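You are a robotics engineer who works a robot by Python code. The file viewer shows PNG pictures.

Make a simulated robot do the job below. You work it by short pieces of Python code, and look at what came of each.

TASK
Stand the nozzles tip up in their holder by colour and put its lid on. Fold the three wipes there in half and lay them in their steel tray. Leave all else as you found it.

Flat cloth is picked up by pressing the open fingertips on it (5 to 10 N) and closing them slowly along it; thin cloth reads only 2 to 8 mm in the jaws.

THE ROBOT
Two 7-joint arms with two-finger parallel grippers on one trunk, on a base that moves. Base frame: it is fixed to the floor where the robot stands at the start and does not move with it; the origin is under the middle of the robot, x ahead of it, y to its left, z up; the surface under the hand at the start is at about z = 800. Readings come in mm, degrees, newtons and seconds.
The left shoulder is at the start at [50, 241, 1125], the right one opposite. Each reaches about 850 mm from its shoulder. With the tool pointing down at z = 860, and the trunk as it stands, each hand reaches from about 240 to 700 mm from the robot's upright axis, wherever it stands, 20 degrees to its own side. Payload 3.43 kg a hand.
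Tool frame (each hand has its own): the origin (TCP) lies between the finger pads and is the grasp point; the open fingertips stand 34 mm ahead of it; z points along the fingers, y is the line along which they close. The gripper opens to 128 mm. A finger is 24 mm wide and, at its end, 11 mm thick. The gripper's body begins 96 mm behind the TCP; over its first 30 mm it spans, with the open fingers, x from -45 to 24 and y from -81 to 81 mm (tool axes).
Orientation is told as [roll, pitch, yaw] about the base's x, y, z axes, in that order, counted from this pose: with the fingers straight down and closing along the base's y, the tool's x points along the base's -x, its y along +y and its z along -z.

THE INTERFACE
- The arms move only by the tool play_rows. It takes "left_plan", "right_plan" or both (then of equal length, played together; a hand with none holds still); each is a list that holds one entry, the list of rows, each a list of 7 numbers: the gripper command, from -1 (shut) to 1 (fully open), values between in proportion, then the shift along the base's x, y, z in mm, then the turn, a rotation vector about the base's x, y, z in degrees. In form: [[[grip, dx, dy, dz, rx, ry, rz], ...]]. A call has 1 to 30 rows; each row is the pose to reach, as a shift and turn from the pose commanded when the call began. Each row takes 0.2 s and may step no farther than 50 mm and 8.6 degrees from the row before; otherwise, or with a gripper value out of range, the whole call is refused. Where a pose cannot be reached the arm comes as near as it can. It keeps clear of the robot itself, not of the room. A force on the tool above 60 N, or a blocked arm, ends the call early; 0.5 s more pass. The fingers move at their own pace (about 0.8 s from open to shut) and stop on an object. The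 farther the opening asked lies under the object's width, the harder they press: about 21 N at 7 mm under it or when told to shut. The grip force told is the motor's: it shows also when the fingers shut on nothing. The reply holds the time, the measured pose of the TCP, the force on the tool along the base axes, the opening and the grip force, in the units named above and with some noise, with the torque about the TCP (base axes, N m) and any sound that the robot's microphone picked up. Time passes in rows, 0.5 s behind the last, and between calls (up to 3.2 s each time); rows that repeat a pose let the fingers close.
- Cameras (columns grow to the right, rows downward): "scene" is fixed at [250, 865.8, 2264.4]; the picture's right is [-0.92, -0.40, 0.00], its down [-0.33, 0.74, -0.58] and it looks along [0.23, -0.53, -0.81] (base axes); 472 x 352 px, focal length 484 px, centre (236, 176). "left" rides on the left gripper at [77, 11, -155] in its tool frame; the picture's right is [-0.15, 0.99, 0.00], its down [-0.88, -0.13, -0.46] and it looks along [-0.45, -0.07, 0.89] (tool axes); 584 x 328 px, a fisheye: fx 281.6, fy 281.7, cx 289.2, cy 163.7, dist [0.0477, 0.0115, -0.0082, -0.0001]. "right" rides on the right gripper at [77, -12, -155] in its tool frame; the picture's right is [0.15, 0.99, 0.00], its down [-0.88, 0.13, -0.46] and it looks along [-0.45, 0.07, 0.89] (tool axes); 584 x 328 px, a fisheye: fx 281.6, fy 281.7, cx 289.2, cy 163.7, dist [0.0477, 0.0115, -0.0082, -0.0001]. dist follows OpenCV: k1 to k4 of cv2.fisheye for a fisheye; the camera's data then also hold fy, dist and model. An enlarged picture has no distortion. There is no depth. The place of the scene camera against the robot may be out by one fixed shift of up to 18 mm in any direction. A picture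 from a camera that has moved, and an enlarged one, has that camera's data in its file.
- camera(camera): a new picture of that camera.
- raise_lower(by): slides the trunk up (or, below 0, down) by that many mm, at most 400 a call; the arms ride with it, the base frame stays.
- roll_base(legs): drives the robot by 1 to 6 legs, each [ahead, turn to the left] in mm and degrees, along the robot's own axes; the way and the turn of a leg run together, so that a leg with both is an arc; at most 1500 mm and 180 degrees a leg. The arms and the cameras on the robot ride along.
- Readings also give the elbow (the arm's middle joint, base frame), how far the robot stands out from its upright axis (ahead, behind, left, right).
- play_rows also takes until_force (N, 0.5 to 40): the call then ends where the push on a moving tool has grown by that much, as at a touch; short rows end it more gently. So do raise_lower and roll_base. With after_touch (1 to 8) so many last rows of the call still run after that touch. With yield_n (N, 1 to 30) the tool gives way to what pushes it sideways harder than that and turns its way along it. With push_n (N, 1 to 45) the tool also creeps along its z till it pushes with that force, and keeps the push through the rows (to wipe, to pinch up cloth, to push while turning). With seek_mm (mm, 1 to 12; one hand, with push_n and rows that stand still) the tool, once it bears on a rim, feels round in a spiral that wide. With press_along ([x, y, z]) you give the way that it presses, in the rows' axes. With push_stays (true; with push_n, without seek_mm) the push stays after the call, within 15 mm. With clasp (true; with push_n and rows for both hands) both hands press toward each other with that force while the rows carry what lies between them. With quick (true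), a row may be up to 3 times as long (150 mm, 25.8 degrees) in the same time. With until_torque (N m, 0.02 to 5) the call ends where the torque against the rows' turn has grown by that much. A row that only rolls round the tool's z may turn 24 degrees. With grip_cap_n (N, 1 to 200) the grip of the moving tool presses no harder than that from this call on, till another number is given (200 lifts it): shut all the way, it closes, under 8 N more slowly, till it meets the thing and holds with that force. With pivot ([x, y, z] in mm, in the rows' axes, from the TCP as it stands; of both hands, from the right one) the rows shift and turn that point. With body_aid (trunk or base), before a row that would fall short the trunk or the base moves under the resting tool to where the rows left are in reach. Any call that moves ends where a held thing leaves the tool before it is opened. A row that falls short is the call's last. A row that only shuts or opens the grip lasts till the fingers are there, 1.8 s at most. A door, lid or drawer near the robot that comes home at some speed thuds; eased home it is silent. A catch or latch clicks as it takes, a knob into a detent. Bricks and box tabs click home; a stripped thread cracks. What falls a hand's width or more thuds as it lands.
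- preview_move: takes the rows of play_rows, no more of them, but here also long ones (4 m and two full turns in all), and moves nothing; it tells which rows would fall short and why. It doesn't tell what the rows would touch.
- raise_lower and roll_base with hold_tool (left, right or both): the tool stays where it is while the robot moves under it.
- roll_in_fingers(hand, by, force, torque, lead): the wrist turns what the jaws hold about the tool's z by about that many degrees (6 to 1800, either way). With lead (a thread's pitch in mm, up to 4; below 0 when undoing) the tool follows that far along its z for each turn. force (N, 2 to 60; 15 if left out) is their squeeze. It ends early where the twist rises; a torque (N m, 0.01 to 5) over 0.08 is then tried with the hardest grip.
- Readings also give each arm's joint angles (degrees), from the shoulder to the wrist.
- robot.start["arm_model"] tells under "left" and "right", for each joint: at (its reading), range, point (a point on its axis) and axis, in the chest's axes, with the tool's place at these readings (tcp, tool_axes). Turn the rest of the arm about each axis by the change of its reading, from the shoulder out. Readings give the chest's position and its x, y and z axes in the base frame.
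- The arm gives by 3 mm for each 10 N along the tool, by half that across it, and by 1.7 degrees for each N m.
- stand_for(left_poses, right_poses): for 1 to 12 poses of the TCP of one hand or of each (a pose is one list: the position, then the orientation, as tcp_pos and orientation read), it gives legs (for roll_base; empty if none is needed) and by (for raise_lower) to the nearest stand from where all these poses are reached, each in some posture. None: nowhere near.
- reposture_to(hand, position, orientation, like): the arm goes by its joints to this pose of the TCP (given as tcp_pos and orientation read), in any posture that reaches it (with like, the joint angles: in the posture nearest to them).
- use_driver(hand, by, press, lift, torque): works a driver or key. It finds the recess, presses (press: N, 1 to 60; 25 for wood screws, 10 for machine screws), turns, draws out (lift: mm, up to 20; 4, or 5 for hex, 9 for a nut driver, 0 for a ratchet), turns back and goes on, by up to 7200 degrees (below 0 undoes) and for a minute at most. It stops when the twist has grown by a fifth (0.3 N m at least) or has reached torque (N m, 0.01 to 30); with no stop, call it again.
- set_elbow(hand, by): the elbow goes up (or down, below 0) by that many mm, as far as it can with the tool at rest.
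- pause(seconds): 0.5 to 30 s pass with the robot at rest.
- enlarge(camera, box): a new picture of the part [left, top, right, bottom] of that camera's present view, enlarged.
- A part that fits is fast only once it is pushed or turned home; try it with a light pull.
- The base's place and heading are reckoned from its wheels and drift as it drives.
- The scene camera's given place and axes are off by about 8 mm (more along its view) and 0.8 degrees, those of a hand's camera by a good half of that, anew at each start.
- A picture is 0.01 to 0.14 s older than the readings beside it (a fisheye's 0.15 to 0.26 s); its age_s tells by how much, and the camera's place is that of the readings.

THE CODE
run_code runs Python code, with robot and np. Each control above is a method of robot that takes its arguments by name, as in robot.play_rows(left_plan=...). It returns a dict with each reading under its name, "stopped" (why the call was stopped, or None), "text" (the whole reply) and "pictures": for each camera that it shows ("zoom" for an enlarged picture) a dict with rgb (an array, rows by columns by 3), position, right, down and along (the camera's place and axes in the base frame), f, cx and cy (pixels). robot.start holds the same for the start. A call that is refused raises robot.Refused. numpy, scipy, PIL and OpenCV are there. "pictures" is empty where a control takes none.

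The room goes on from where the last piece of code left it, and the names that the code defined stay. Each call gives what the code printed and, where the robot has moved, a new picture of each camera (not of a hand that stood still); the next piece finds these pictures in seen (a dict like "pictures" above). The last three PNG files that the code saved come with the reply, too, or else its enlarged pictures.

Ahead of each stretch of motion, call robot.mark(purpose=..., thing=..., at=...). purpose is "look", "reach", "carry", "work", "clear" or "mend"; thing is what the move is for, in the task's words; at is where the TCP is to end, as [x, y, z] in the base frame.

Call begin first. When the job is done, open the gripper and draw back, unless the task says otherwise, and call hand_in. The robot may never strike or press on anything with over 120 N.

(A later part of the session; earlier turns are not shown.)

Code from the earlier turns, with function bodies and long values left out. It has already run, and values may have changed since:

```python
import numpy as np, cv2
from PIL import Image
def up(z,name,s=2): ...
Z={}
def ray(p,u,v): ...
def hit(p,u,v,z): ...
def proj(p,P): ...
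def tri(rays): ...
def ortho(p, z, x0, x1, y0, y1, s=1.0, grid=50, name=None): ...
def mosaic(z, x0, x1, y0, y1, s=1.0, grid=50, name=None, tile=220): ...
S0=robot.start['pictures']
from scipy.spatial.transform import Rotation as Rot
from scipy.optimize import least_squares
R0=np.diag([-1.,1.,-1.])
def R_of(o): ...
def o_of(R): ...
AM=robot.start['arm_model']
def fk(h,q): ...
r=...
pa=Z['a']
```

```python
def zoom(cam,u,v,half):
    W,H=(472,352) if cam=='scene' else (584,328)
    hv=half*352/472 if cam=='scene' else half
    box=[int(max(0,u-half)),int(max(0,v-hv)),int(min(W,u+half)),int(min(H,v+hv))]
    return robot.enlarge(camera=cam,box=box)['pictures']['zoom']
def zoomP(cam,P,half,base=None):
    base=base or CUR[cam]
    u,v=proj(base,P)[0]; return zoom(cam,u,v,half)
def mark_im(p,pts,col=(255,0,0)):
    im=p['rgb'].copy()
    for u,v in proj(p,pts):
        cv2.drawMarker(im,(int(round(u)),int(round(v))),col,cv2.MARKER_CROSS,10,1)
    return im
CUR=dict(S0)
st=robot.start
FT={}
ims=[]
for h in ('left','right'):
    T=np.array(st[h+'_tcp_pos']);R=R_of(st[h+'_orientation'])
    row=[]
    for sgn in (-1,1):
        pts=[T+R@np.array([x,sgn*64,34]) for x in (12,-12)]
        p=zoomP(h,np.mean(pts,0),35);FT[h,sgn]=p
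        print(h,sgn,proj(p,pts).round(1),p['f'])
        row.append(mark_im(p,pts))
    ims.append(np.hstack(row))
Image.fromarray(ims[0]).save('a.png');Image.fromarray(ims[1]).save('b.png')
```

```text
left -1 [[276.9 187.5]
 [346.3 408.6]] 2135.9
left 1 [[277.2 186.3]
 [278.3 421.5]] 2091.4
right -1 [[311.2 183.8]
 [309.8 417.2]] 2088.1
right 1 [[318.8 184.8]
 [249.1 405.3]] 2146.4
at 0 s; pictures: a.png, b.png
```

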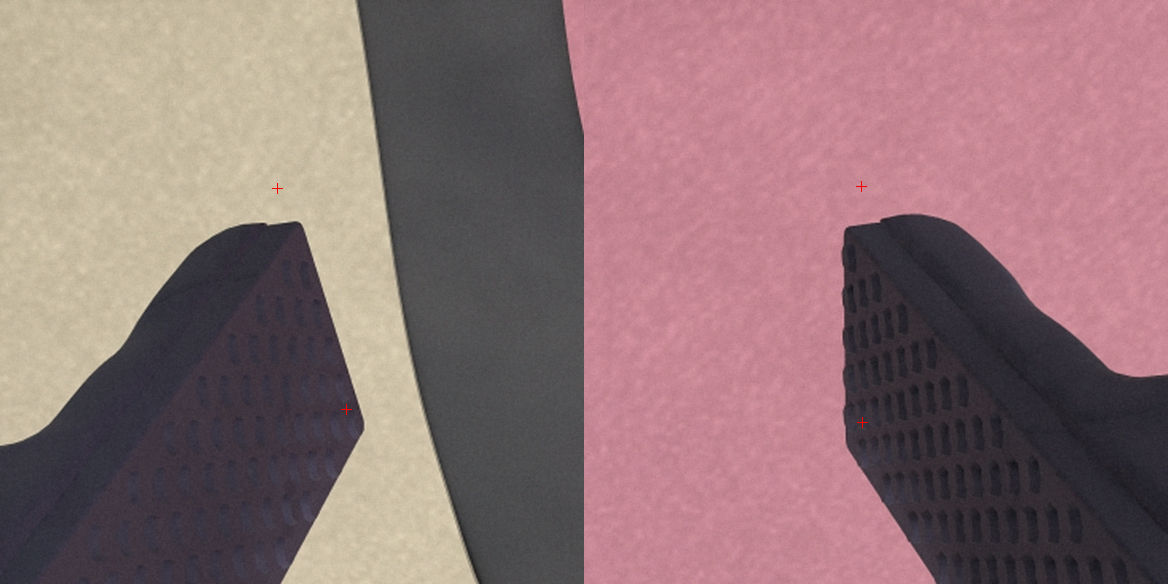

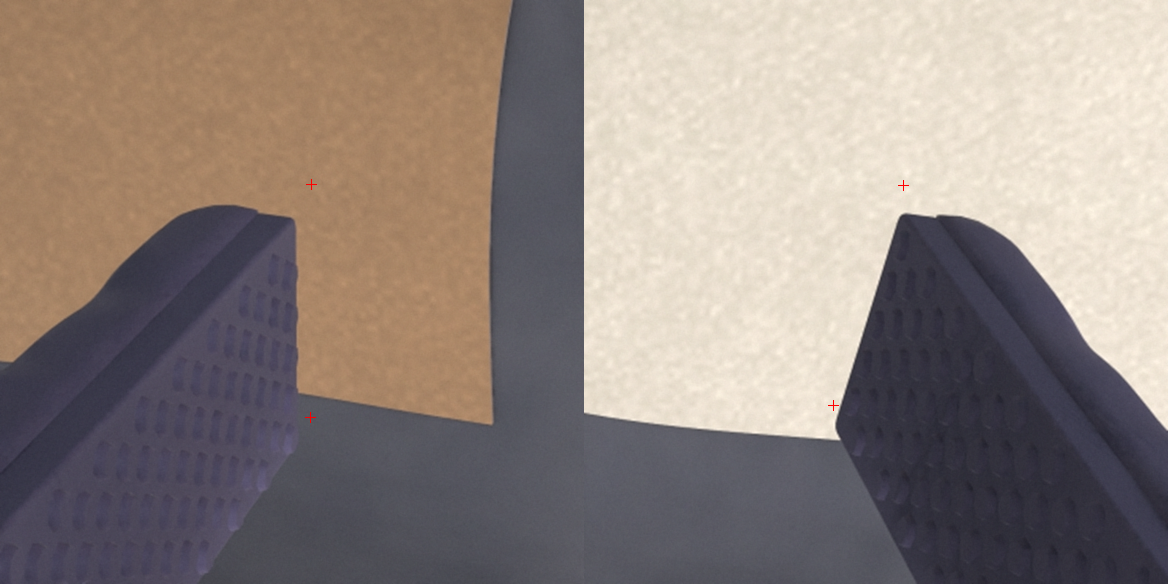

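```python
OBS=[]  # (cam, told picture meta, uv, point id, stand index, sigma px)
def meta(p): return {k:v for k,v in p.items() if k!='rgb'}
def corner(cam,P,dirv,half=None,w=22,z=801,base=None):
    half=half or (20 if cam=='scene' else 36)
    p=zoomP(cam,P,half,base)
    s=5
    x0,x1,y0,y1=P[0]-w,P[0]+w,P[1]-w,P[1]+w
    im=ortho(p,z,x0,x1,y0,y1,s,0)
    g=cv2.GaussianBlur(im[:,:,0],(5,5),0)
    t,m=cv2.threshold(g,0,255,cv2.THRESH_BINARY+cv2.THRESH_OTSU)
    n,lab,stt,_=cv2.connectedComponentsWithStats(m)
    # the blob that touches the corner of the crop opposite to dirv
    r=(m.shape[0]-8) if dirv[0]>0 else 8; c=(m.shape[1]-8) if dirv[1]>0 else 8
    k=lab[r,c]
    rr,cc=np.nonzero(lab==k)
    X=x1-(rr+.5)/s;Y=y1-(cc+.5)/s
    i=np.argmax(X*dirv[0]+Y*dirv[1])
    Q=np.array([X[i],Y[i],z])
    im=im.copy();cv2.drawMarker(im,(int(cc[i]),int(rr[i])),(255,0,0),0,12,1)
    return p,proj(p,Q)[0],Q,im
WC={'pFL':(579,292,1,1),'pFR':(563,43,1,-1),'pNL':(329,308,-1,1),'pNR':(314,60,-1,-1),
    'cFL':(565,2,1,1),'cFR':(550,-243,1,-1),'cNL':(316,20,-1,1),'cNR':(302,-226,-1,-1),
    'bFL':(552,-285,1,1),'bFR':(538,-530,1,-1),'bNL':(303,-265,-1,1),'bNR':(288,-512,-1,-1)}
vis={'scene':['pFL','pFR','pNL','pNR','cFL','cFR','cNL','cNR','bFL','bNL','bNR'],
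     'left':['pFR','pNL','pNR','cFL','cFR','cNL','cNR','bFL','bFR','bNL'],
     'right':['pFL','pFR','pNL','pNR','cFR','cNL','bFL','bFR']}
tiles=[];tmp=[]
for cam in vis:
    row=[]
    for k in vis[cam]:
        x,y,a,b=WC[k]
        P=np.array([x,y+(10 if cam=='scene' else 0),801.])
        p,uv,Q,im=corner(cam,P,(a,b))
        tmp.append((cam,meta(p),uv,k,0));print(cam,k,Q.round(1))
        im=cv2.resize(im,(120,120));cv2.putText(im,k,(2,12),0,.4,(0,255,0),1);row.append(im)
    while len(row)<11: row.append(np.zeros((120,120,3),np.uint8))
    tiles.append(np.hstack(row))
Image.fromarray(np.vstack(tiles)).save('a.png')
```

```text
scene pFL [578.5 299.5 801. ]
scene pFR [562.7  54.3 801. ]
scene pNL [307.1 339.9 801. ]
scene pNR [313.9  73.1 801. ]
scene cFL [564.7  13.9 801. ]
scene cFR [ 571.9 -254.9  801. ]
scene cNL [315.9  33.1 801. ]
scene cNR [ 300.1 -213.1  801. ]
scene bFL [ 550.9 -272.7  801. ]
scene bNL [ 302.5 -252.9  801. ]
scene bNR [ 286.7 -500.5  801. ]
left pFR [562.1  43.1 801. ]
left pNL [331.5 305.9 801. ]
left pNR [316.5  60.5 801. ]
left cFL [564.1   3.1 801. ]
left cFR [ 548.1 -239.1  801. ]
left cNL [318.5  20.9 801. ]
left cNR [ 303.1 -221.7  801. ]
left bFL [ 549.7 -277.5  801. ]
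left bFR [ 533.9 -516.3  801. ]
left bNL [ 305.7 -260.9  801. ]
right pFL [579.5 293.5 801. ]
right pFR [564.7  41.7 801. ]
right pNL [326.7 308.7 801. ]
right pNR [312.7  58.5 801. ]
right cFR [ 553.5 -248.7  801. ]
right cNL [315.1  17.5 801. ]
right bFL [ 555.5 -289.7  801. ]
right bFR [ 541.5 -538.5  801. ]
at 0 s; pictures: a.png
```

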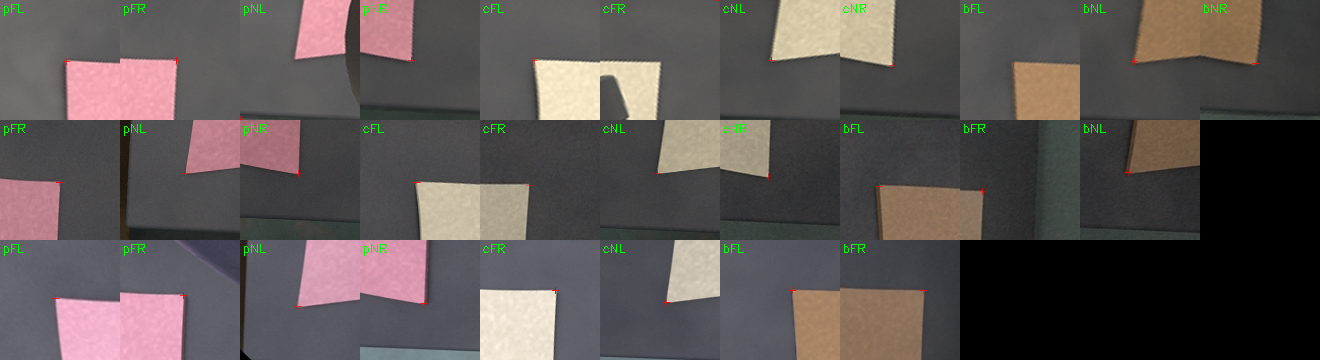

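```python
for t in tmp:
    if (t[0],t[3]) in (('scene','pNL'),('scene','cFR')): continue
    OBS.append(t)
NZ={'w1':(377,31),'g1':(623,149),'g2':(620,264),'b1':(691,203),'r1':(734,215),'w2':(846,243),'r2':(787,-123),'b2':(642,-527)}
ZN={}
rows=[]
for cam,ks in (('scene',list(NZ)),('left',['w1','g1','g2']),('right',['w1','g1','g2','b1','b2'])):
    for k in ks:
        P=np.array([NZ[k][0],NZ[k][1]+(11 if cam=='scene' else 0),830.])
        p=zoomP(cam,P,18 if cam=='scene' else 24)
        ZN[cam,k]=p
def sheet(items,name,n=4,size=320):
    # items: (label, picture, centre uv, half px)
    tiles=[];info={}
    for lab,p,c,hp in items:
        M=np.array([[size/(2*hp),0,size/2-c[0]*size/(2*hp)],[0,size/(2*hp),size/2-c[1]*size/(2*hp)]])
        im=cv2.warpAffine(p['rgb'],M,(size,size),flags=cv2.INTER_CUBIC)
        cv2.putText(im,lab,(3,14),0,.5,(0,255,0),1);tiles.append(im);info[lab]=(p,M,(len(tiles)-1)%n*size,(len(tiles)-1)//n*size)
    while len(tiles)%n: tiles.append(np.zeros((size,size,3),np.uint8))
    Image.fromarray(np.vstack([np.hstack(tiles[i:i+n]) for i in range(0,len(tiles),n)])).save(name)
    return info
def from_sheet(info,lab,u,v):
    p,M,ox,oy=info[lab]
    return p,np.array([(u-ox-M[0,2])/M[0,0],(v-oy-M[1,2])/M[1,1]])
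def item(cam,k):
    p=ZN[cam,k];P=np.array([NZ[k][0],NZ[k][1]+(11 if cam=='scene' else 0),830.])
    d=(P-p['position'])@p['along']
    return (cam+k,p,proj(p,P)[0],p['f']*38/d)
I1=sheet([item('scene',k) for k in NZ],'a.png')
I2=sheet([item(c,k) for (c,k) in ZN if c!='scene'],'b.png')
```

```text
at 0 s; pictures: a.png, b.png
```

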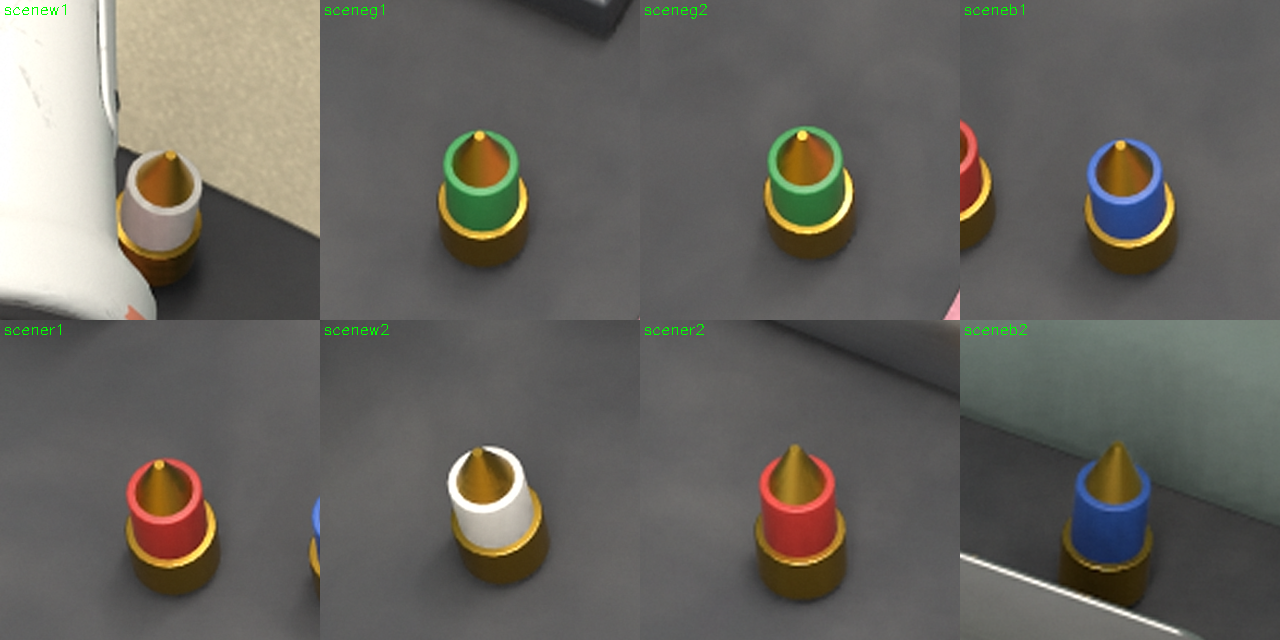

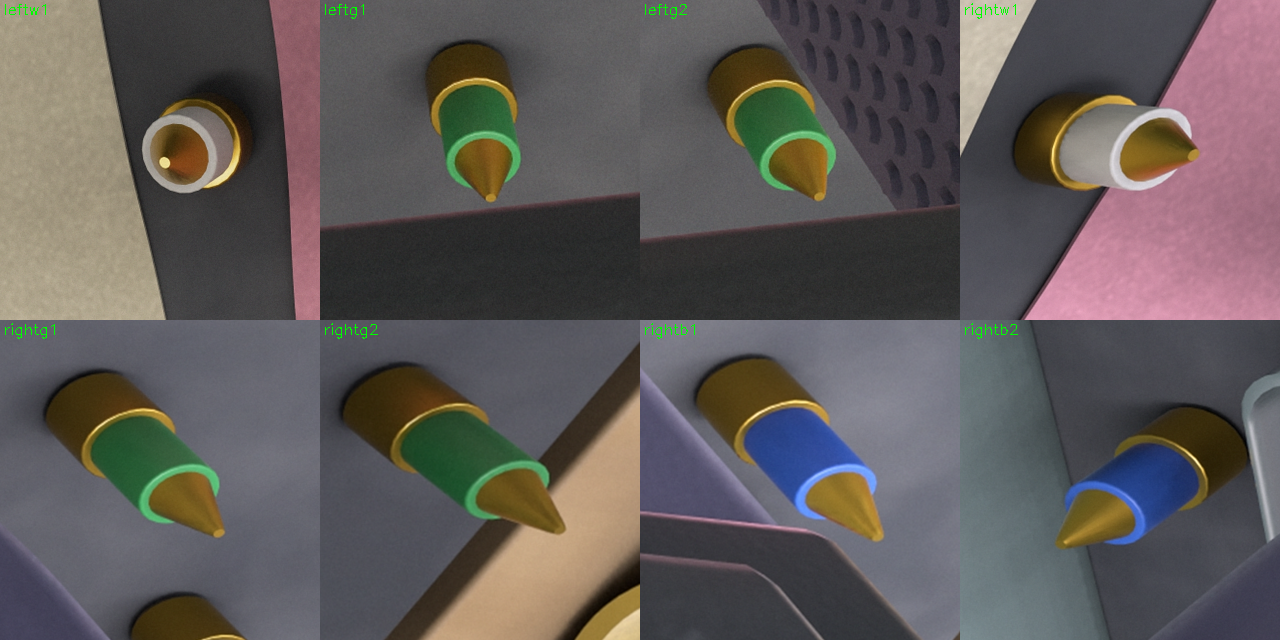

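```python
for lab,(u,v) in {'scenew1':(170.5,155.5),'sceneg1':(479.5,135.5),'sceneg2':(802.5,135),'sceneb1':(1120.5,145),'scener1':(159.5,465),'scenew2':(477.5,452),'scener2':(795,449),'sceneb2':(1118,445)}.items():
    p,uv=from_sheet(I1,lab,u,v);OBS.append(('scene',meta(p),uv,'t'+lab[-2:],0))
for lab,(u,v) in {'leftw1':(164.5,162.5),'leftg1':(490.5,197.5),'leftg2':(819,196.5),'rightw1':(1193.5,154.5),'rightg1':(219,533.5),'rightg2':(560.5,529.5),'rightb1':(878,537.5),'rightb2':(1061,543.5)}.items():
    p,uv=from_sheet(I2,lab,u,v);OBS.append((lab[:-2],meta(p),uv,'t'+lab[-2:],0))
def holes_in(p,z,x0=610,x1=760,y0=-130,y1=120,s=4,name=None,thr=None):
    im=ortho(p,z,x0,x1,y0,y1,s,0)
    f=cv2.GaussianBlur(im,(3,3),0).astype(int)
    g=f[:,:,0]
    wood=(f[:,:,0]>f[:,:,2]+35)&(g>120)&(f[:,:,1]>95)
    lv=np.median(g[wood]) if wood.any() else 200
    m=(g<(thr or 0.68*lv)).astype(np.uint8)
    cs,_=cv2.findContours(m,cv2.RETR_LIST,cv2.CHAIN_APPROX_NONE)
    out=[];vis_=im.copy()
    for c in cs:
        A=cv2.contourArea(c)/s/s
        if 300<A<560 and len(c)>20:
            (cx,cy),(a,b),ang=cv2.fitEllipse(c)
            if min(a,b)/max(a,b)>.85 and abs(np.pi*a*b/4/s/s-A)/A<.04:
                out.append((x1-(cy+.5)/s,y1-(cx+.5)/s,(a+1)/s,(b+1)/s));cv2.ellipse(vis_,((cx,cy),(a,b),ang),(0,255,0),1)
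    if name: Image.fromarray(vis_).save(name)
    return np.array(out)
ps=Z['h']
hs=holes_in(ps,824,name='a.png');print(hs.round(1))
pr=zoom('right',372,245,50)
hr=holes_in(pr,824,name='b.png');print(hr.round(1))
```

```text
[[644.7 -63.2  23.2  23.4]
 [646.7 -21.5  23.2  23.4]
 [648.7  20.2  23.2  23.3]
 [650.6  61.9  23.1  23.4]
 [702.4 -66.1  23.4  23.5]
 [704.4 -24.4  23.3  23.4]
 [706.4  17.3  23.3  23.5]
 [708.4  59.   23.2  23.4]]
[[651.2 -70.6  23.9  24. ]
 [652.9 -27.8  23.9  23.9]
 [710.2 -72.9  23.9  24. ]
 [712.  -30.1  23.9  24. ]]
at 0 s; pictures: a.png, b.png
```

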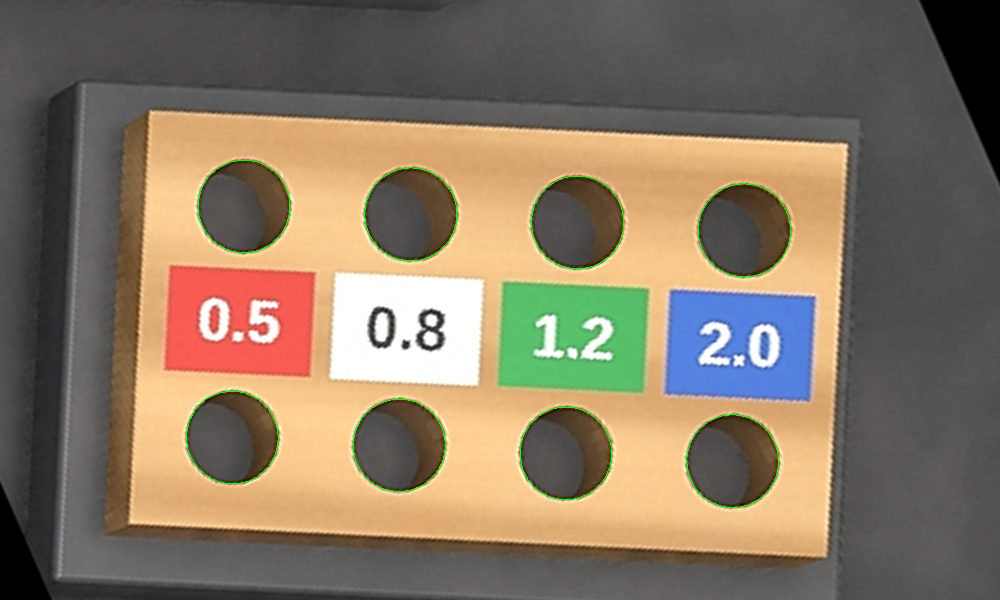

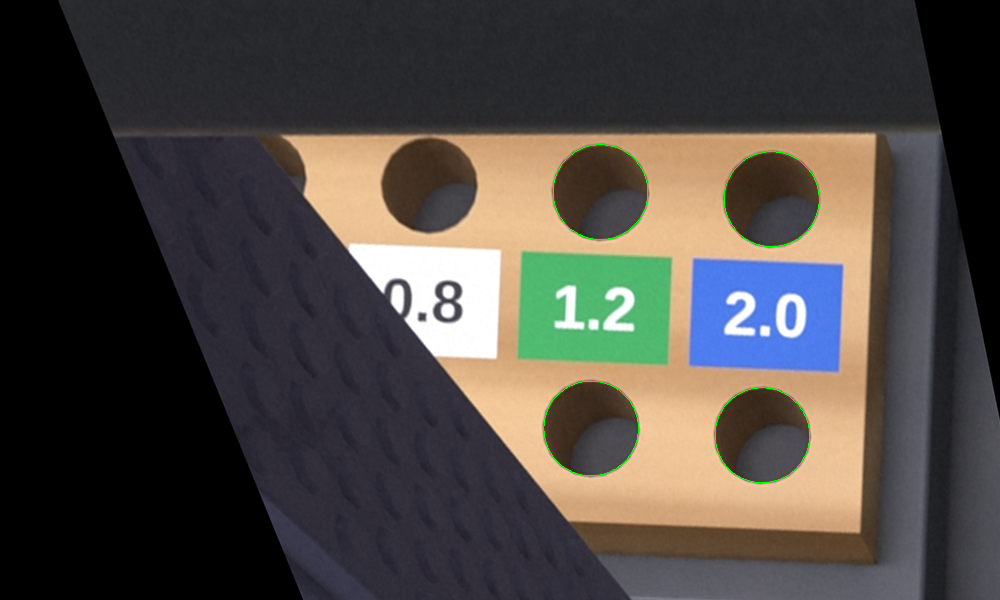

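```python
HN=['HbN','HgN','HwN','HrN','HbF','HgF','HwF','HrF']
for k,h_ in zip(HN,hs): OBS.append(('scene',meta(ps),proj(ps,[h_[0],h_[1],824])[0],k,0))
for k,h_ in zip(['HbN','HgN','HbF','HgF'],hr): OBS.append(('right',meta(pr),proj(pr,[h_[0],h_[1],824])[0],k,0))
FOBS=[]
for (h,sgn),uvs in {('left',-1):[(300.5,220.5),(364.5,429)],('left',1):[(261,227),(262,446)],('right',-1):[(296,217),(297,441)],('right',1):[(319,212),(251,428)]}.items():
    for sx,uv in zip((1,-1),uvs): FOBS.append((h,meta(FT[h,sgn]),np.array(uv),sx,sgn,np.array(st[h+'_tcp_pos']),R_of(st[h+'_orientation'])))
def corr(p,c):
    q=dict(p);A=np.stack([p['right'],p['down'],p['along']],1)
    U,_,Vt=np.linalg.svd(A);A=U@Vt
    q['position']=np.array(p['position'])+A@c[:3]
    B=A@Rot.from_rotvec(np.radians(c[3:6])).as_matrix()
    q['right'],q['down'],q['along']=B.T
    return q
def hole_xy(k,g):
    i='bgwr'.index(k[1]);j=-.5 if k[2]=='N' else .5
    c,s=np.cos(np.radians(g[2])),np.sin(np.radians(g[2]))
    a,b=j*g[4],(i-1.5)*g[3]
    return np.array([g[0]+c*a-s*b,g[1]+s*a+c*b])
def w2o(P,b):
    # world (stand 0) point -> odometry frame of a later stand
    c,s=np.cos(np.radians(b[2])),np.sin(np.radians(b[2]))
    x,y=P[0]-650,P[1]
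    return np.array([650+c*x-s*y+b[0],s*x+c*y+b[1],P[2]])
CAL={}
def bundle(verbose=True,extra=None):
    names=sorted({o[3] for o in OBS if o[3][0]!='H'})
    ns=max(o[4] for o in OBS)
    x0=[0]*18+[801,856,824]+[678,-12,-2.7,42,58]+[11.3,34]+[0]*(3*ns)
    off=len(x0)
    for k in names:
        o=[o for o in OBS if o[3]==k][0]
        x0+=list(hit(o[1],*o[2],856 if k[0]=='t' else 801)[:2])
    def unpack(x):
        C={'scene':x[0:6],'left':x[6:12],'right':x[12:18]}
        Pt={k:np.array([x[off+2*i],x[off+2*i+1],x[19] if k[0]=='t' else x[18]]) for i,k in enumerate(names)}
        for k in HN: Pt[k]=np.append(hole_xy(k,x[21:26]),x[20])
        B=[np.zeros(3)]+[x[28+3*i:31+3*i] for i in range(ns)]
        return C,Pt,B
    def res(x,show=False):
        C,Pt,B=unpack(x);r=[]
        for cam,p,uv,k,s in OBS:
            q=corr(p,C[cam]);P=Pt[k] if cam=='scene' else w2o(Pt[k],B[s])
            d=(P-q['position'])@q['along']
            e=(proj(q,P)[0]-uv)/p['f']*d
            sg=0.4 if k[0] in 'tH' else 0.8
            r+=list(e/sg)
            if show and np.abs(e).max()>show: print('   ',cam,k,s,e.round(2))
        for h,p,uv,sx,sy,T,R in FOBS:
            q=corr(p,C[h]);P=T+R@np.array([sx*x[26],sy*64,x[27]])
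            e=(proj(q,P)[0]-uv)/p['f']*190
            r+=list(e/.4)
            if show and np.abs(e).max()>show: print('   finger',h,sx,sy,e.round(2))
        r+=list(x[0:3]/12)+list(x[3:6]/.6)
        for o in (6,12): r+=list(x[o:o+3]/3.5)+list(x[o+3:o+6]/.35)
        r+=[(x[27]-34)/.7,(x[18]-801)/8]
        for b in B[1:]: r+=[b[0]/8,b[1]/8,b[2]/1.]
        if extra: r+=extra(x)
        return np.array(r)
    s=least_squares(res,np.array(x0,float),loss='soft_l1',x_scale=1.0)
    C,Pt,B=unpack(s.x)
    CAL.update(C=C,P=Pt,B=B,x=s.x)
    if verbose:
        res(s.x,0.9)
        sd=np.sqrt(np.diag(np.linalg.inv(s.jac.T@s.jac)))
        for k in C: print(k,C[k].round(2))
        print('z',s.x[18:21].round(2),sd[18:21].round(2),'grid',s.x[21:26].round(2),sd[21:26].round(2),'finger',s.x[26:28].round(2),'B',np.round(B[1:],2))
        for k in Pt:
            if k[0] in 'tH' or verbose==2: print(k,Pt[k].round(1),end='; ')
        print()
bundle(2)
```

```text
scene [ -1.48 -10.68  -5.08  -0.03   0.17  -0.36]
left [ 0.94 -3.58 -5.85 -0.34 -0.28 -0.29]
right [ 1.2  -2.24  2.09  0.13 -0.16  0.18]
z [799.09 844.06 826.71] [1.15 1.02 1.03] grid [676.67 -12.29  -2.52  41.98  57.97] [0.81 0.56 0.18 0.15 0.28] finger [11.59 33.98] B []
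bFL [ 552.5 -289.3  799.1]; bFR [ 537.7 -537.8  799.1]; bNL [ 301.8 -271.1  799.1]; bNR [ 286.8 -521.7  799.1]; cFL [5.652e+02 2.000e-01 7.991e+02]; cFR [ 550.5 -249.   799.1]; cNL [314.4  17.9 799.1]; cNR [ 299.2 -230.7  799.1]; pFL [578.  289.3 799.1]; pFR [563.   40.8 799.1]; pNL [327.1 307.1 799.1]; pNR [312.2  58.4 799.1]; tb1 [688.7 206.5 844.1]; tb2 [ 645.6 -529.6  844.1]; tg1 [622.5 150.  844.1]; tg2 [618.4 264.7 844.1]; tr1 [731.7 219.  844.1]; tr2 [ 788.9 -122.3  844.1]; tw1 [373.   34.4 844.1]; tw2 [845.2 244.7 844.1]; HbN [644.9 -73.9 826.7]; HgN [646.8 -32.  826.7]; HwN [648.6  10.  826.7]; HrN [650.5  51.9 826.7]; HbF [702.8 -76.5 826.7]; HgF [704.7 -34.5 826.7]; HwF [706.5   7.4 826.7]; HrF [708.4  49.3 826.7];
at 0 s; pictures: none, as the robot has not moved
```

```python
np.set_printoptions(suppress=True,precision=1,linewidth=160)
def C_(cam,p): return corr(p,CAL['C'][cam])
def circ(c,r,z,n=72):
    a=np.linspace(0,2*np.pi,n);return np.stack([c[0]+r*np.cos(a),c[1]+r*np.sin(a),np.full(n,z)],1)
def draw(p,polys,s=2,col=(255,0,255)):
    im=cv2.resize(p['rgb'],None,fx=s,fy=s,interpolation=cv2.INTER_CUBIC)
    for P in polys:
        uv=(proj(p,P)+.5)*s-.5
        cv2.polylines(im,[np.round(uv*16).astype(np.int32)],False,col,1,cv2.LINE_AA,4)
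    return im
ZT=798
def noz(c,z=ZT): return [circ(c,10.5,z),circ(c,10.5,z+14),circ(c,8.75,z+14),circ(c,8.75,z+32),circ(c,1.2,z+46)]
a=draw(C_('right',ZN['right','g1']),noz(CAL['P']['tg1']),2)[300:900,250:950]
b=draw(C_('right',ZN['right','w1']),noz(CAL['P']['tw1']),2)[300:900,250:950]
Image.fromarray(np.hstack([a,b])).save('a.png')
q=C_('right',pr)
Image.fromarray(draw(q,[circ(CAL['P'][k],11.75,z) for k in ('HbN','HgN','HbF') for z in (826.7,812.7)],2)[200:950]).save('b.png')
```

```text
at 0 s; pictures: a.png, b.png
```

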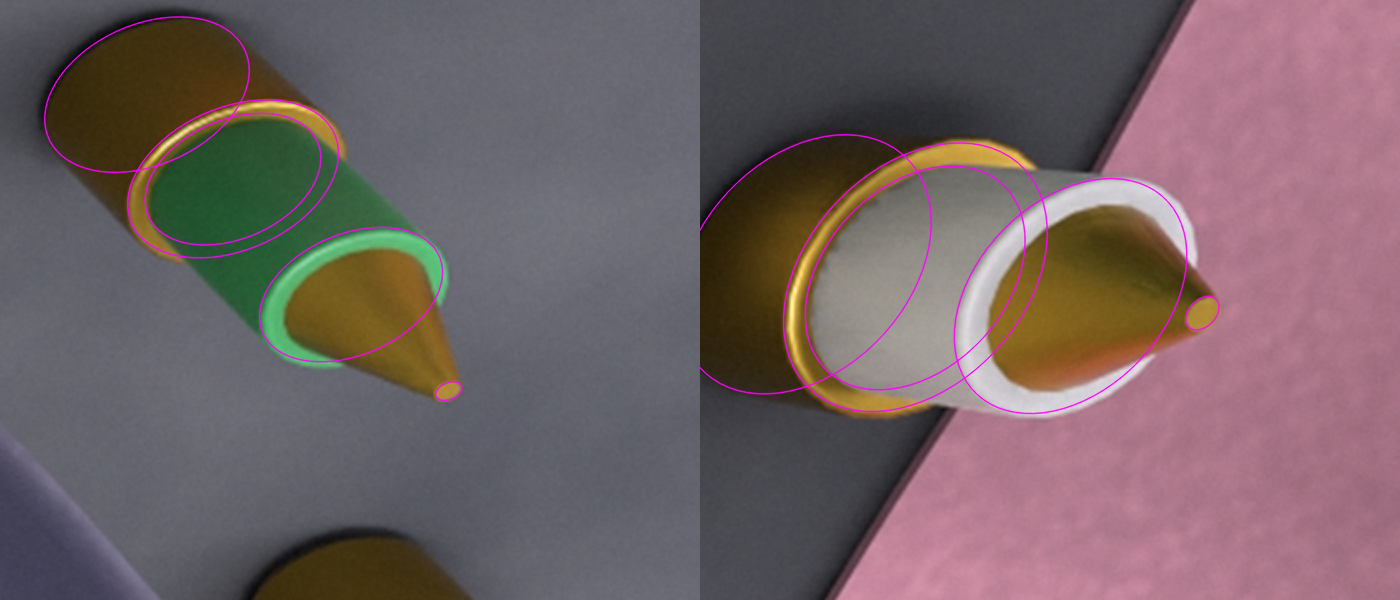

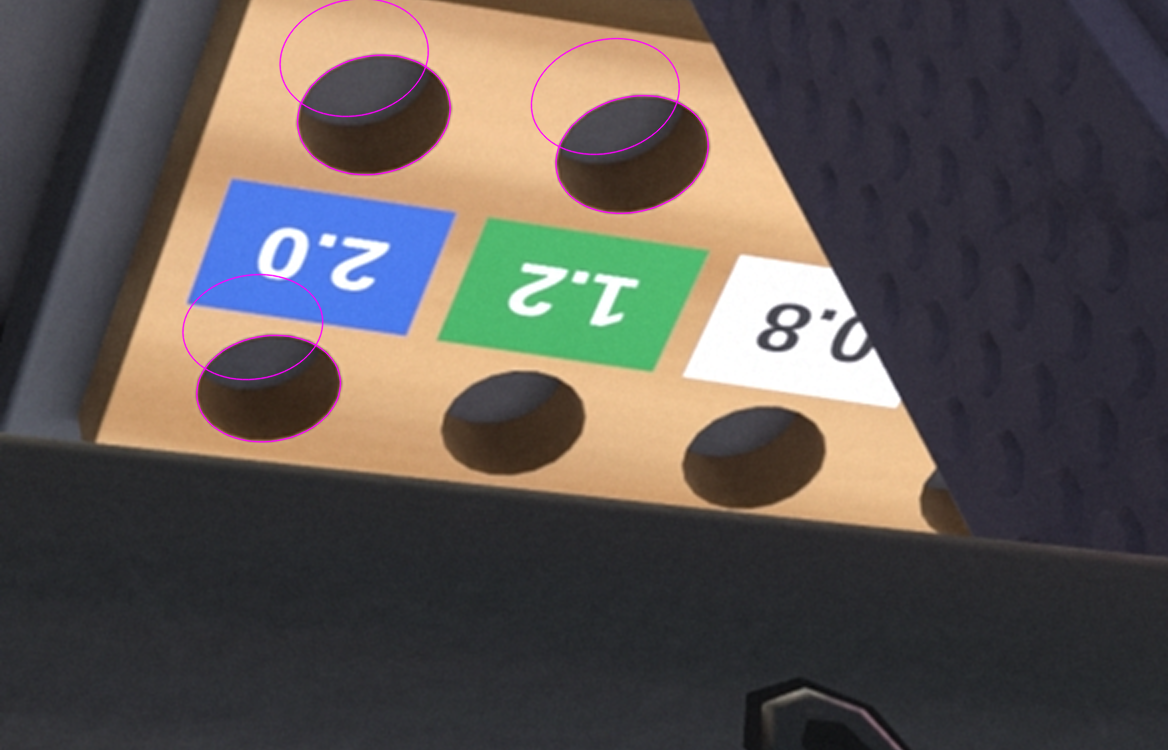

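```python
pl=C_('scene',Z['l'])
f=lambda p,u,v,z:hit(p,(u+.5)/2-.5,(v+.5)/2-.5,z)
def vert(p,top,bot,zb,s=2):
    B=hit(p,(bot[0]+.5)/s-.5,(bot[1]+.5)/s-.5,zb)
    o,d=ray(p,(top[0]+.5)/s-.5,(top[1]+.5)/s-.5)
    t=((B-o)[:2]@d[:2])/(d[:2]@d[:2]);return B,o+t*d
print('lid corner',vert(pl,(479,469),(487,536),798))
print('lid corner2',vert(pl,(249,370),(266,436),798))
zl=vert(pl,(479,469),(487,536),798)[1][2]
for uv in [(479,470),(247,371),(470,55),(691,147)]: print('top',f(pl,*uv,zl))
print('knob foot',f(pl,472,253,zl),[f(pl,465,213,z) for z in (880,885,890,895)])
ph=C_('scene',Z['h'])
print('block',[f(ph,*uv,826.7) for uv in [(184,497),(491,627),(746,199),(451,77)]])
print('plate',[f(ph,*uv,814.7) for uv in [(136,535),(509,692),(794,206),(440,66)]])
print('plate vert',vert(ph,(136,535),(138,558),798))
Z['t']=up(robot.enlarge(camera='scene',box=[196,76,306,170]),'a.png')
Z['k']=up(robot.enlarge(camera='scene',box=[160,176,190,200]),'b.png')
Z['w']=up(robot.enlarge(camera='scene',box=[190,0,400,140]),'c.png')
```

```text
lid corner (array([776.9, 165.2, 798. ]), array([775.4, 164.1, 852.4]))
lid corner2 (array([886.7, 160.1, 798. ]), array([886.5, 159.9, 851. ]))
top [775.2 164.6 852.4]
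top [886.4 161.4 852.4]
top [878.9 -22.6 852.4]
top [767.5 -17.5 852.4]
knob foot [828.4  70.5 852.4] [array([829.5,  69. , 880. ]), array([827.5,  71.9, 885. ]), array([825.4,  74.7, 890. ]), array([823.3,  77.5, 895. ])]
block [array([732.2,  73.2, 826.7]), array([628.8,  77.1, 826.7]), array([620.5, -96.9, 826.7]), array([ 724.6, -102.5,  826.7])]
plate [array([743.4,  84.7, 814.7]), array([617.8,  88.8, 814.7]), array([ 608.6, -108.5,  814.7]), array([ 733.5, -113. ,  814.7])]
plate vert (array([744.7,  83. , 798. ]), array([744.6,  82.9, 811.2]))
at 0 s; pictures: a.png, b.png, c.png
```

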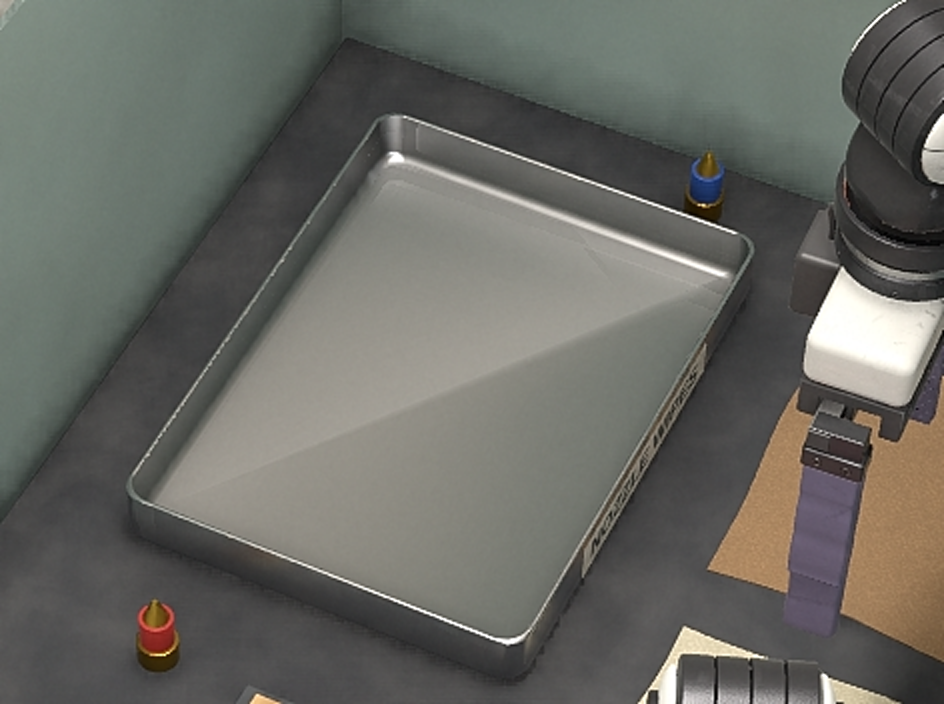

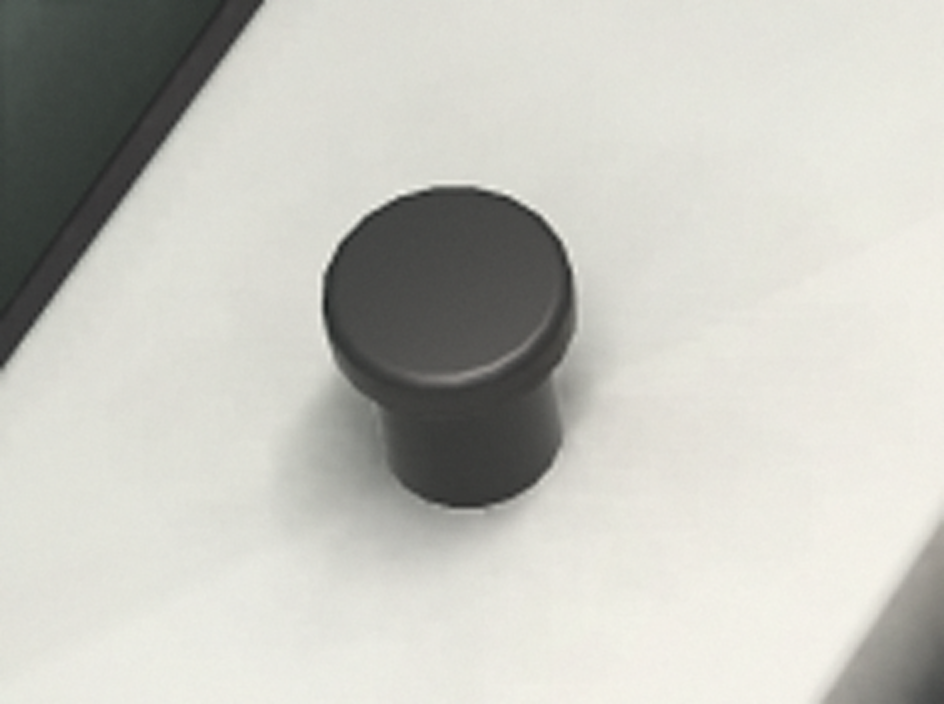

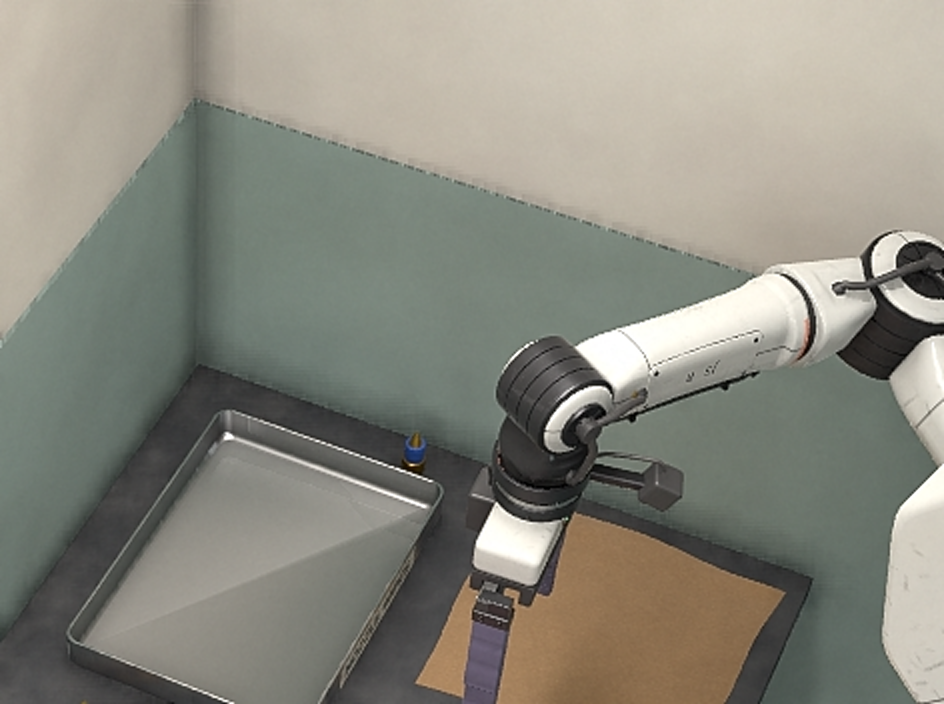

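```python
pt=C_('scene',Z['t']);pk=C_('scene',Z['k']);pw=C_('scene',Z['w'])
print('tray vert',vert(pt,(513,642),(512,678),798))
prt=C_('right',Z['rt'])
for z in (824,828,832):
    print(z,'scene',[f(pt,*uv,z) for uv in [(420,120),(730,228),(500,642),(150,502),(740,285),(540,620),(135,470),(372,130)]])
    print('   right',[f(prt,*uv,z) for uv in [(300,440),(313,500),(350,405),(1110,523),(1140,570),(1108,710)]])
print('table corner',f(pw,199,365,798),f(pw,812,578,798), 'back',f(pw,0,642,798))
print('right edge (right cam)',f(prt,72,0,798),f(prt,212,580,798))
print('wall corner',[f(pw,196,101,z) for z in (1050,1100,1150)],[f(pw,750,273,z) for z in (1050,1100,1150)])
a=draw(pk,[circ((827.2,71.4),10,852.4),circ((827.2,71.4),14,884.4),circ((827.2,71.4),14,877)],2)
Image.fromarray(a).save('a.png')
```

```text
tray vert (array([ 619.2, -183.4,  798. ]), array([ 619.9, -183.2,  828.1]))
824 scene [array([ 809.4, -506.6,  824. ]), array([ 620.8, -499.6,  824. ]), array([ 626.9, -183.5,  824. ]), array([ 827.4, -193.9,  824. ]), array([ 601.1, -461.9,  824. ]), array([ 613.8, -204.7,  824. ]), array([ 843.9, -210.2,  824. ]), array([ 830.9, -488.4,  824. ])]
   right [array([ 623.8, -497. ,  824. ]), array([ 650.8, -497.5,  824. ]), array([ 605.8, -475.8,  824. ]), array([ 617.6, -193.3,  824. ]), array([ 638.2, -178.4,  824. ]), array([ 713.6, -181. ,  824. ])]
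828 scene [array([ 807.8, -502.9,  828. ]), array([ 619.8, -495.9,  828. ]), array([ 625.9, -180.6,  828. ]), array([ 825.8, -191. ,  828. ]), array([ 600.1, -458.3,  828. ]), array([ 612.8, -201.8,  828. ]), array([ 842.3, -207.2,  828. ]), array([ 829.3, -484.6,  828. ])]
   right [array([ 621. , -493.7,  828. ]), array([ 647.6, -494.3,  828. ]), array([ 603.1, -472.8,  828. ]), array([ 614.8, -193.6,  828. ]), array([ 635.2, -178.9,  828. ]), array([ 709.7, -181.5,  828. ])]
832 scene [array([ 806.3, -499.1,  832. ]), array([ 618.8, -492.1,  832. ]), array([ 624.9, -177.8,  832. ]), array([ 824.3, -188.1,  832. ]), array([ 599.1, -454.6,  832. ]), array([ 611.8, -198.8,  832. ]), array([ 840.7, -204.3,  832. ]), array([ 827.7, -480.9,  832. ])]
   right [array([ 618.1, -490.5,  832. ]), array([ 644.5, -491. ,  832. ]), array([ 600.5, -469.8,  832. ]), array([ 612.1, -194. ,  832. ]), array([ 632.2, -179.4,  832. ]), array([ 705.8, -181.9,  832. ])]
table corner [ 885. -575.  798.] [ 269.5 -549.6  798. ] back [ 903.4 -184.9  798. ]
right edge (right cam) [ 478.7 -557.7  798. ] [ 720.1 -569.9  798. ]
wall corner [array([ 917.1, -639. , 1050. ]), array([ 890. , -577.7, 1100. ]), array([ 862.9, -516.5, 1150. ])] [array([ 400.5, -619.7, 1050. ]), array([ 394.5, -559.2, 1100. ]), array([ 388.5, -498.8, 1150. ])]
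at 0 s; pictures: a.png
```

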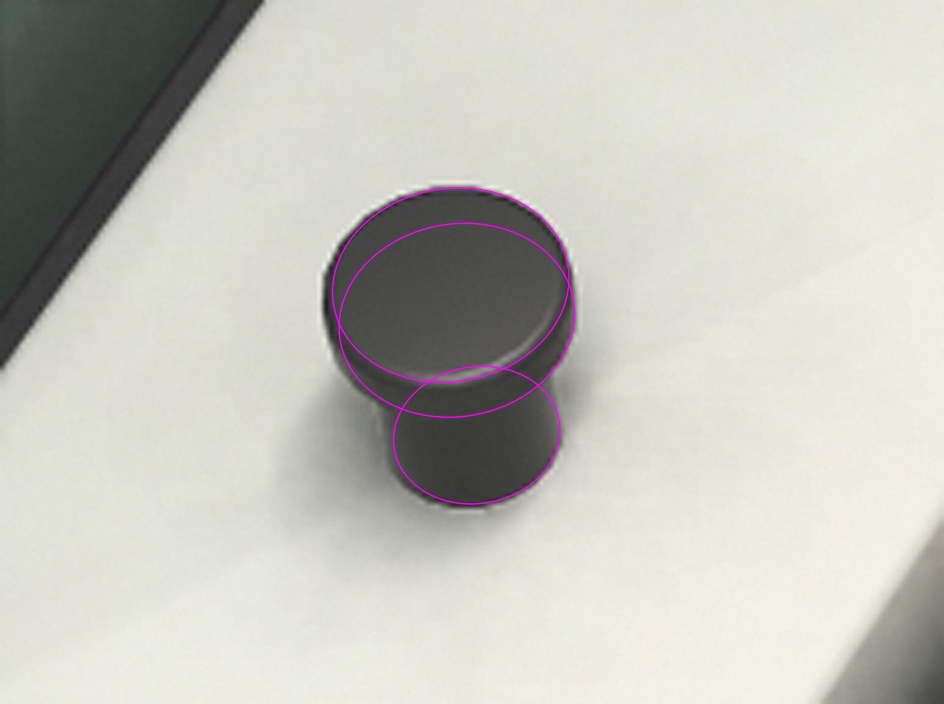

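```python
from scipy.spatial.transform import Slerp
LAST=dict(robot.start)
def upd(r):
    for k,v in r.items():
        if k not in ('pictures',): LAST[k]=v
    for c,p in r.get('pictures',{}).items():
        if c!='zoom': CUR[c]=p
    return r
def pose(h): return np.array(LAST[h+'_tcp_pos'],float),R_of(LAST[h+'_orientation'])
def ori(tilt,yaw,roll=0): return R_of([roll,-tilt,yaw])
def gw(w): return float(np.clip(w/64-1,-1,1))
GRIP={'left':1.,'right':1.}
def dense(h,wps,start=None,blend=40):
    # wps: (pos,R,width or None); returns dense samples with rounded corners
    p0,Ra=start or pose(h)
    P=[np.array(p0,float)]+[np.array(w[0],float) for w in wps]
    Rs=[Ra]+[w[1] for w in wps]
    G=[GRIP[h]]
    for w in wps: G.append(G[-1] if w[2] is None else gw(w[2]))
    L=[max(np.linalg.norm(P[i+1]-P[i]),np.degrees(Rot.from_matrix(Rs[i+1]@Rs[i].T).magnitude())*5.6,1e-3) for i in range(len(P)-1)]
    S=np.concatenate([[0],np.cumsum(L)])
    s=np.linspace(0,S[-1],max(50,int(S[-1])*2))
    def lin(s_): return np.stack([np.interp(s_,S,np.array(P)[:,k]) for k in range(3)],-1)
    pos=lin(s)
    for i in range(1,len(P)-1):
        b=min(blend,L[i-1]*.5,L[i]*.5);m=(s>S[i]-b)&(s<S[i]+b)
        t=((s[m]-S[i]+b)/(2*b))[:,None]
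        pos[m]=(1-t)**2*lin(S[i]-b)+2*t*(1-t)*P[i]+t**2*lin(S[i]+b)
    return s,pos,Slerp(S,Rot.from_matrix(np.array(Rs))),S,np.array(G)
def profile(Ltot,v,v0=14,v1=6,acc=14):
    # step lengths that ease in and out
    for n in range(1,200):
        i=np.arange(n);st_=np.minimum(np.minimum(v0+acc*i,v1+acc*.75*(n-1-i)),v)
        if st_.sum()>=Ltot: return np.cumsum(st_)/st_.sum()
def plan(h,wps,v=42,start=None,blend=40,u=None,v0=14,v1=6):
    s,pos,sl,S,G=dense(h,wps,start,blend)
    if u is None: u=profile(S[-1],v,v0,v1)
    ss=np.clip(u*S[-1],0,S[-1])
    return [(np.array([np.interp(x,s,pos[:,k]) for k in range(3)]),sl(x).as_matrix(),float(np.interp(x,S,G))) for x in ss]
def to_rows(h,pl,base=None):
    p0,Ra=base or pose(h)
    return [[float(g)]+[float(a) for a in p-p0]+[float(a) for a in np.degrees(Rot.from_matrix(R@Ra.T).as_rotvec())] for p,R,g in pl]
def pad(pls):
    n=max(len(p) for p in pls.values())
    return {h:p+[p[-1]]*(n-len(p)) for h,p in pls.items()}
def show(r,hs=('left','right')):
    print('stopped:',r.get('stopped'),'| t',r.get('time_s'))
    for h in hs:
        if h+'_tcp_pos' in r: print(' ',h,r[h+'_tcp_pos'],r[h+'_orientation'],'F',r[h+'_force'],'w',r[h+'_width'],'gf',r[h+'_finger_force'],'elbow',r[h+'_elbow'],'q',r[h+'_joint angles'])
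    known=('tcp_pos','orientation','force','ft_torque','width','joint angles','elbow','time_s','chest axes','stands out','trunk travel')
    for line in r['text'].split('\n'):
        if not any(line.split(':')[0].endswith(k) or line.startswith(k) for k in known): print('   ',line)
def run(pls,preview=False,quiet=False,**kw):
    pls=pad(pls)
    args={h+'_plan':[to_rows(h,p)] for h,p in pls.items()}
    if preview:
        r=robot.preview_move(**args);print(len(next(iter(pls.values()))),'rows:',r['text']);return r
    r=upd(robot.play_rows(**args,**kw))
    for h,p in pls.items(): GRIP[h]=p[-1][2]
    if not quiet: show(r,list(pls))
    return r
def chest():
    return np.array(LAST['chest position'],float),np.array(LAST['chest axes'],float).T
def ik_track(h,pl,q=None,ch=None,sub=4):
    c,A=ch or chest();q=np.array(q if q is not None else LAST[h+'_joint angles'],float);out=[]
    rng=np.array(AM[h]['range'])
    for p,R,g in pl:
        pt=A.T@(p-c);Rt=A.T@R
        for it in range(40):
            p1,R1,pts=fk(h,q)
            e=np.concatenate([pt-p1,Rot.from_matrix(Rt@R1.T).as_rotvec()*300])
            if np.linalg.norm(e)<.3: break
            J=np.zeros((6,7))
            for i in range(7):
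                dq=q.copy();dq[i]+=.01;p2,R2,_=fk(h,dq)
                J[:,i]=np.concatenate([p2-p1,Rot.from_matrix(R2@R1.T).as_rotvec()*300])/.01
            d=J.T@np.linalg.solve(J@J.T+np.eye(6)*.02,e)
            q=np.clip(q+d*min(1,3/np.abs(d).max()),rng[:,0],rng[:,1])
        out.append((q.copy(),c+A@pts[3],c+A@pts[5],np.linalg.norm(e)))
    return out
def wall_gap(P): # to the right wall, to the back wall
    P=np.atleast_2d(P);return (P[:,1]-(-577-0.043*(P[:,0]-890))).min(),((890+0.043*(P[:,1]+577))-P[:,0]).min()
def hand_pts(p,R,w=128):
    L=[[x,y,z] for x in (-45,24) for y in (-81,81) for z in (-96,-126)]+[[x,y,34] for x in (-12,12) for y in (-w/2-11,w/2+11)]+[[x,y,-96] for x in (-14,14) for y in (-w/2-25,w/2+25)]
    L+=[[x,y,z] for x in (60,100) for y in (-35,35) for z in (-140,-185)]+[[x,y,z] for x in (-50,50) for y in (-50,50) for z in (-180,-280)]
    return p+np.array(L)@R.T
def check(h,pl,q=None,ch=None,every=3):
    tr=ik_track(h,pl,q,ch)
    for i,((p,R,g),(q_,el,wr,e)) in enumerate(zip(pl,tr)):
        if i%every==0 or i==len(pl)-1:
            hp=hand_pts(p,R,(g+1)*64)
            print(i,p.round(),'elbow',el.round(),'gap el %.0f hand %.0f/%.0f low %.0f'%(wall_gap(el)[0]-62,*wall_gap(hp),hp[:,2].min()),'q',q_.round(),'err %.1f'%e)
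    return tr
GT=np.array([2.,0,28]);GH=26.5
def at_noz(xy,R,zb=798): return np.array([xy[0],xy[1],zb+GH])-R@GT
Rw1=ori(0,-10);Pw1=at_noz(CAL['P']['tw1'],Rw1)
Rb2=ori(32,-75);Pb2=at_noz(CAL['P']['tb2'],Rb2)
plL=plan('left',[(Pw1+[0,0,45],Rw1,44)])
plR=plan('right',[(Pb2-Rb2[:,2]*55+[0,0,10],Rb2,44)])
check('left',plL);check('right',plR+plan('right',[(Pb2,Rb2,44)],start=plR[-1][:2]),every=1)
run({'left':plL,'right':plR},preview=True)
```

```text
0 [420. 109. 989.] elbow [ 311.  389. 1206.] gap el 879 hand 580/448 low 955 q [ 107.   32.  -93.  104.  -74.   93. -109.] err 0.2
3 [389.  58. 926.] elbow [ 334.  353. 1182.] gap el 844 hand 529/474 low 892 q [ 102.   25.  -96.  109.  -80.   86. -104.] err 0.0
6 [375.  34. 898.] elbow [ 344.  331. 1169.] gap el 823 hand 503/485 low 864 q [  99.   20.  -98.  109.  -84.   83. -102.] err 0.0
0 [ 468. -219. 1009.] elbow [ 271. -444. 1207.] gap el 45 hand 253/390 low 974 q [ 111.   44.  -96.   98.  -75.   96. -125.] err 0.1
1 [ 478. -236. 1003.] elbow [ 268. -448. 1204.] gap el 40 hand 241/380 low 966 q [ 111.   46.  -97.   97.  -78.   96. -122.] err 0.0
2 [ 494. -261.  993.] elbow [ 263. -454. 1201.] gap el 34 hand 218/358 low 955 q [ 110.   47.  -99.   96.  -82.   95. -119.] err 0.1
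3 [ 509. -286.  984.] elbow [ 260. -458. 1197.] gap el 29 hand 195/337 low 944 q [ 110.   48. -101.   95.  -86.   93. -115.] err 0.1
4 [ 525. -311.  974.] elbow [ 259. -461. 1193.] gap el 27 hand 174/316 low 933 q [ 109.   49. -103.   92.  -90.   92. -111.] err 0.1
5 [ 540. -336.  964.] elbow [ 260. -461. 1189.] gap el 27 hand 155/296 low 923 q [ 108.   49. -104.   90.  -93.   91. -107.] err 0.1
6 [ 556. -361.  955.] elbow [ 262. -460. 1185.] gap el 28 hand 137/276 low 914 q [ 107.   48. -106.   86.  -97.   89. -104.] err 0.1
7 [ 571. -387.  945.] elbow [ 267. -457. 1181.] gap el 31 hand 120/257 low 905 q [ 106.   47. -107.   82. -100.   88. -100.] err 0.1
8 [ 587. -412.  936.] elbow [ 273. -451. 1176.] gap el 37 hand 104/238 low 896 q [ 104.   46. -108.   77. -102.   86.  -96.] err 0.3
9 [ 602. -437.  926.] elbow [ 282. -443. 1169.] gap el 46 hand 84/221 low 888 q [ 102.   44. -109.   70. -105.   85.  -92.] err 0.0
10 [ 616. -459.  917.] elbow [ 292. -433. 1162.] gap el 57 hand 65/205 low 880 q [ 100.   41. -110.   63. -106.   83.  -90.] err 0.0
11 [ 626. -475.  911.] elbow [ 300. -423. 1156.] gap el 67 hand 52/194 low 875 q [  99.   39. -111.   58. -107.   82.  -88.] err 0.3
12 [ 632. -485.  907.] elbow [ 306. -415. 1152.] gap el 74 hand 43/188 low 872 q [  97.   38. -111.   53. -107.   81.  -87.] err 0.1
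13 [ 635. -489.  906.] elbow [ 308. -412. 1150.] gap el 78 hand 40/186 low 871 q [  97.   37. -111.   51. -108.   81.  -87.] err 0.1
14 [ 636. -493.  897.] elbow [ 309. -412. 1145.] gap el 78 hand 25/184 low 862 q [  96.   37. -111.   50. -108.   79.  -88.] err 0.2
15 [ 638. -502.  880.] elbow [ 311. -409. 1135.] gap el 81 hand 21/182 low 845 q [  94.   36. -111.   47. -108.   77.  -89.] err 0.0
16 [ 640. -510.  863.] elbow [ 314. -405. 1125.] gap el 85 hand 16/179 low 828 q [  92.   35. -111.   44. -107.   75.  -90.] err 0.0
17 [ 642. -515.  853.] elbow [ 316. -402. 1119.] gap el 88 hand 14/177 low 818 q [  90.   35. -111.   42. -107.   73.  -91.] err 0.3
18 [ 642. -517.  849.] elbow [ 317. -400. 1116.] gap el 90 hand 13/177 low 814 q [  90.   34. -111.   41. -107.   73.  -91.] err 0.1
14 rows: every row is in reach
at 0 s; pictures: scene
```

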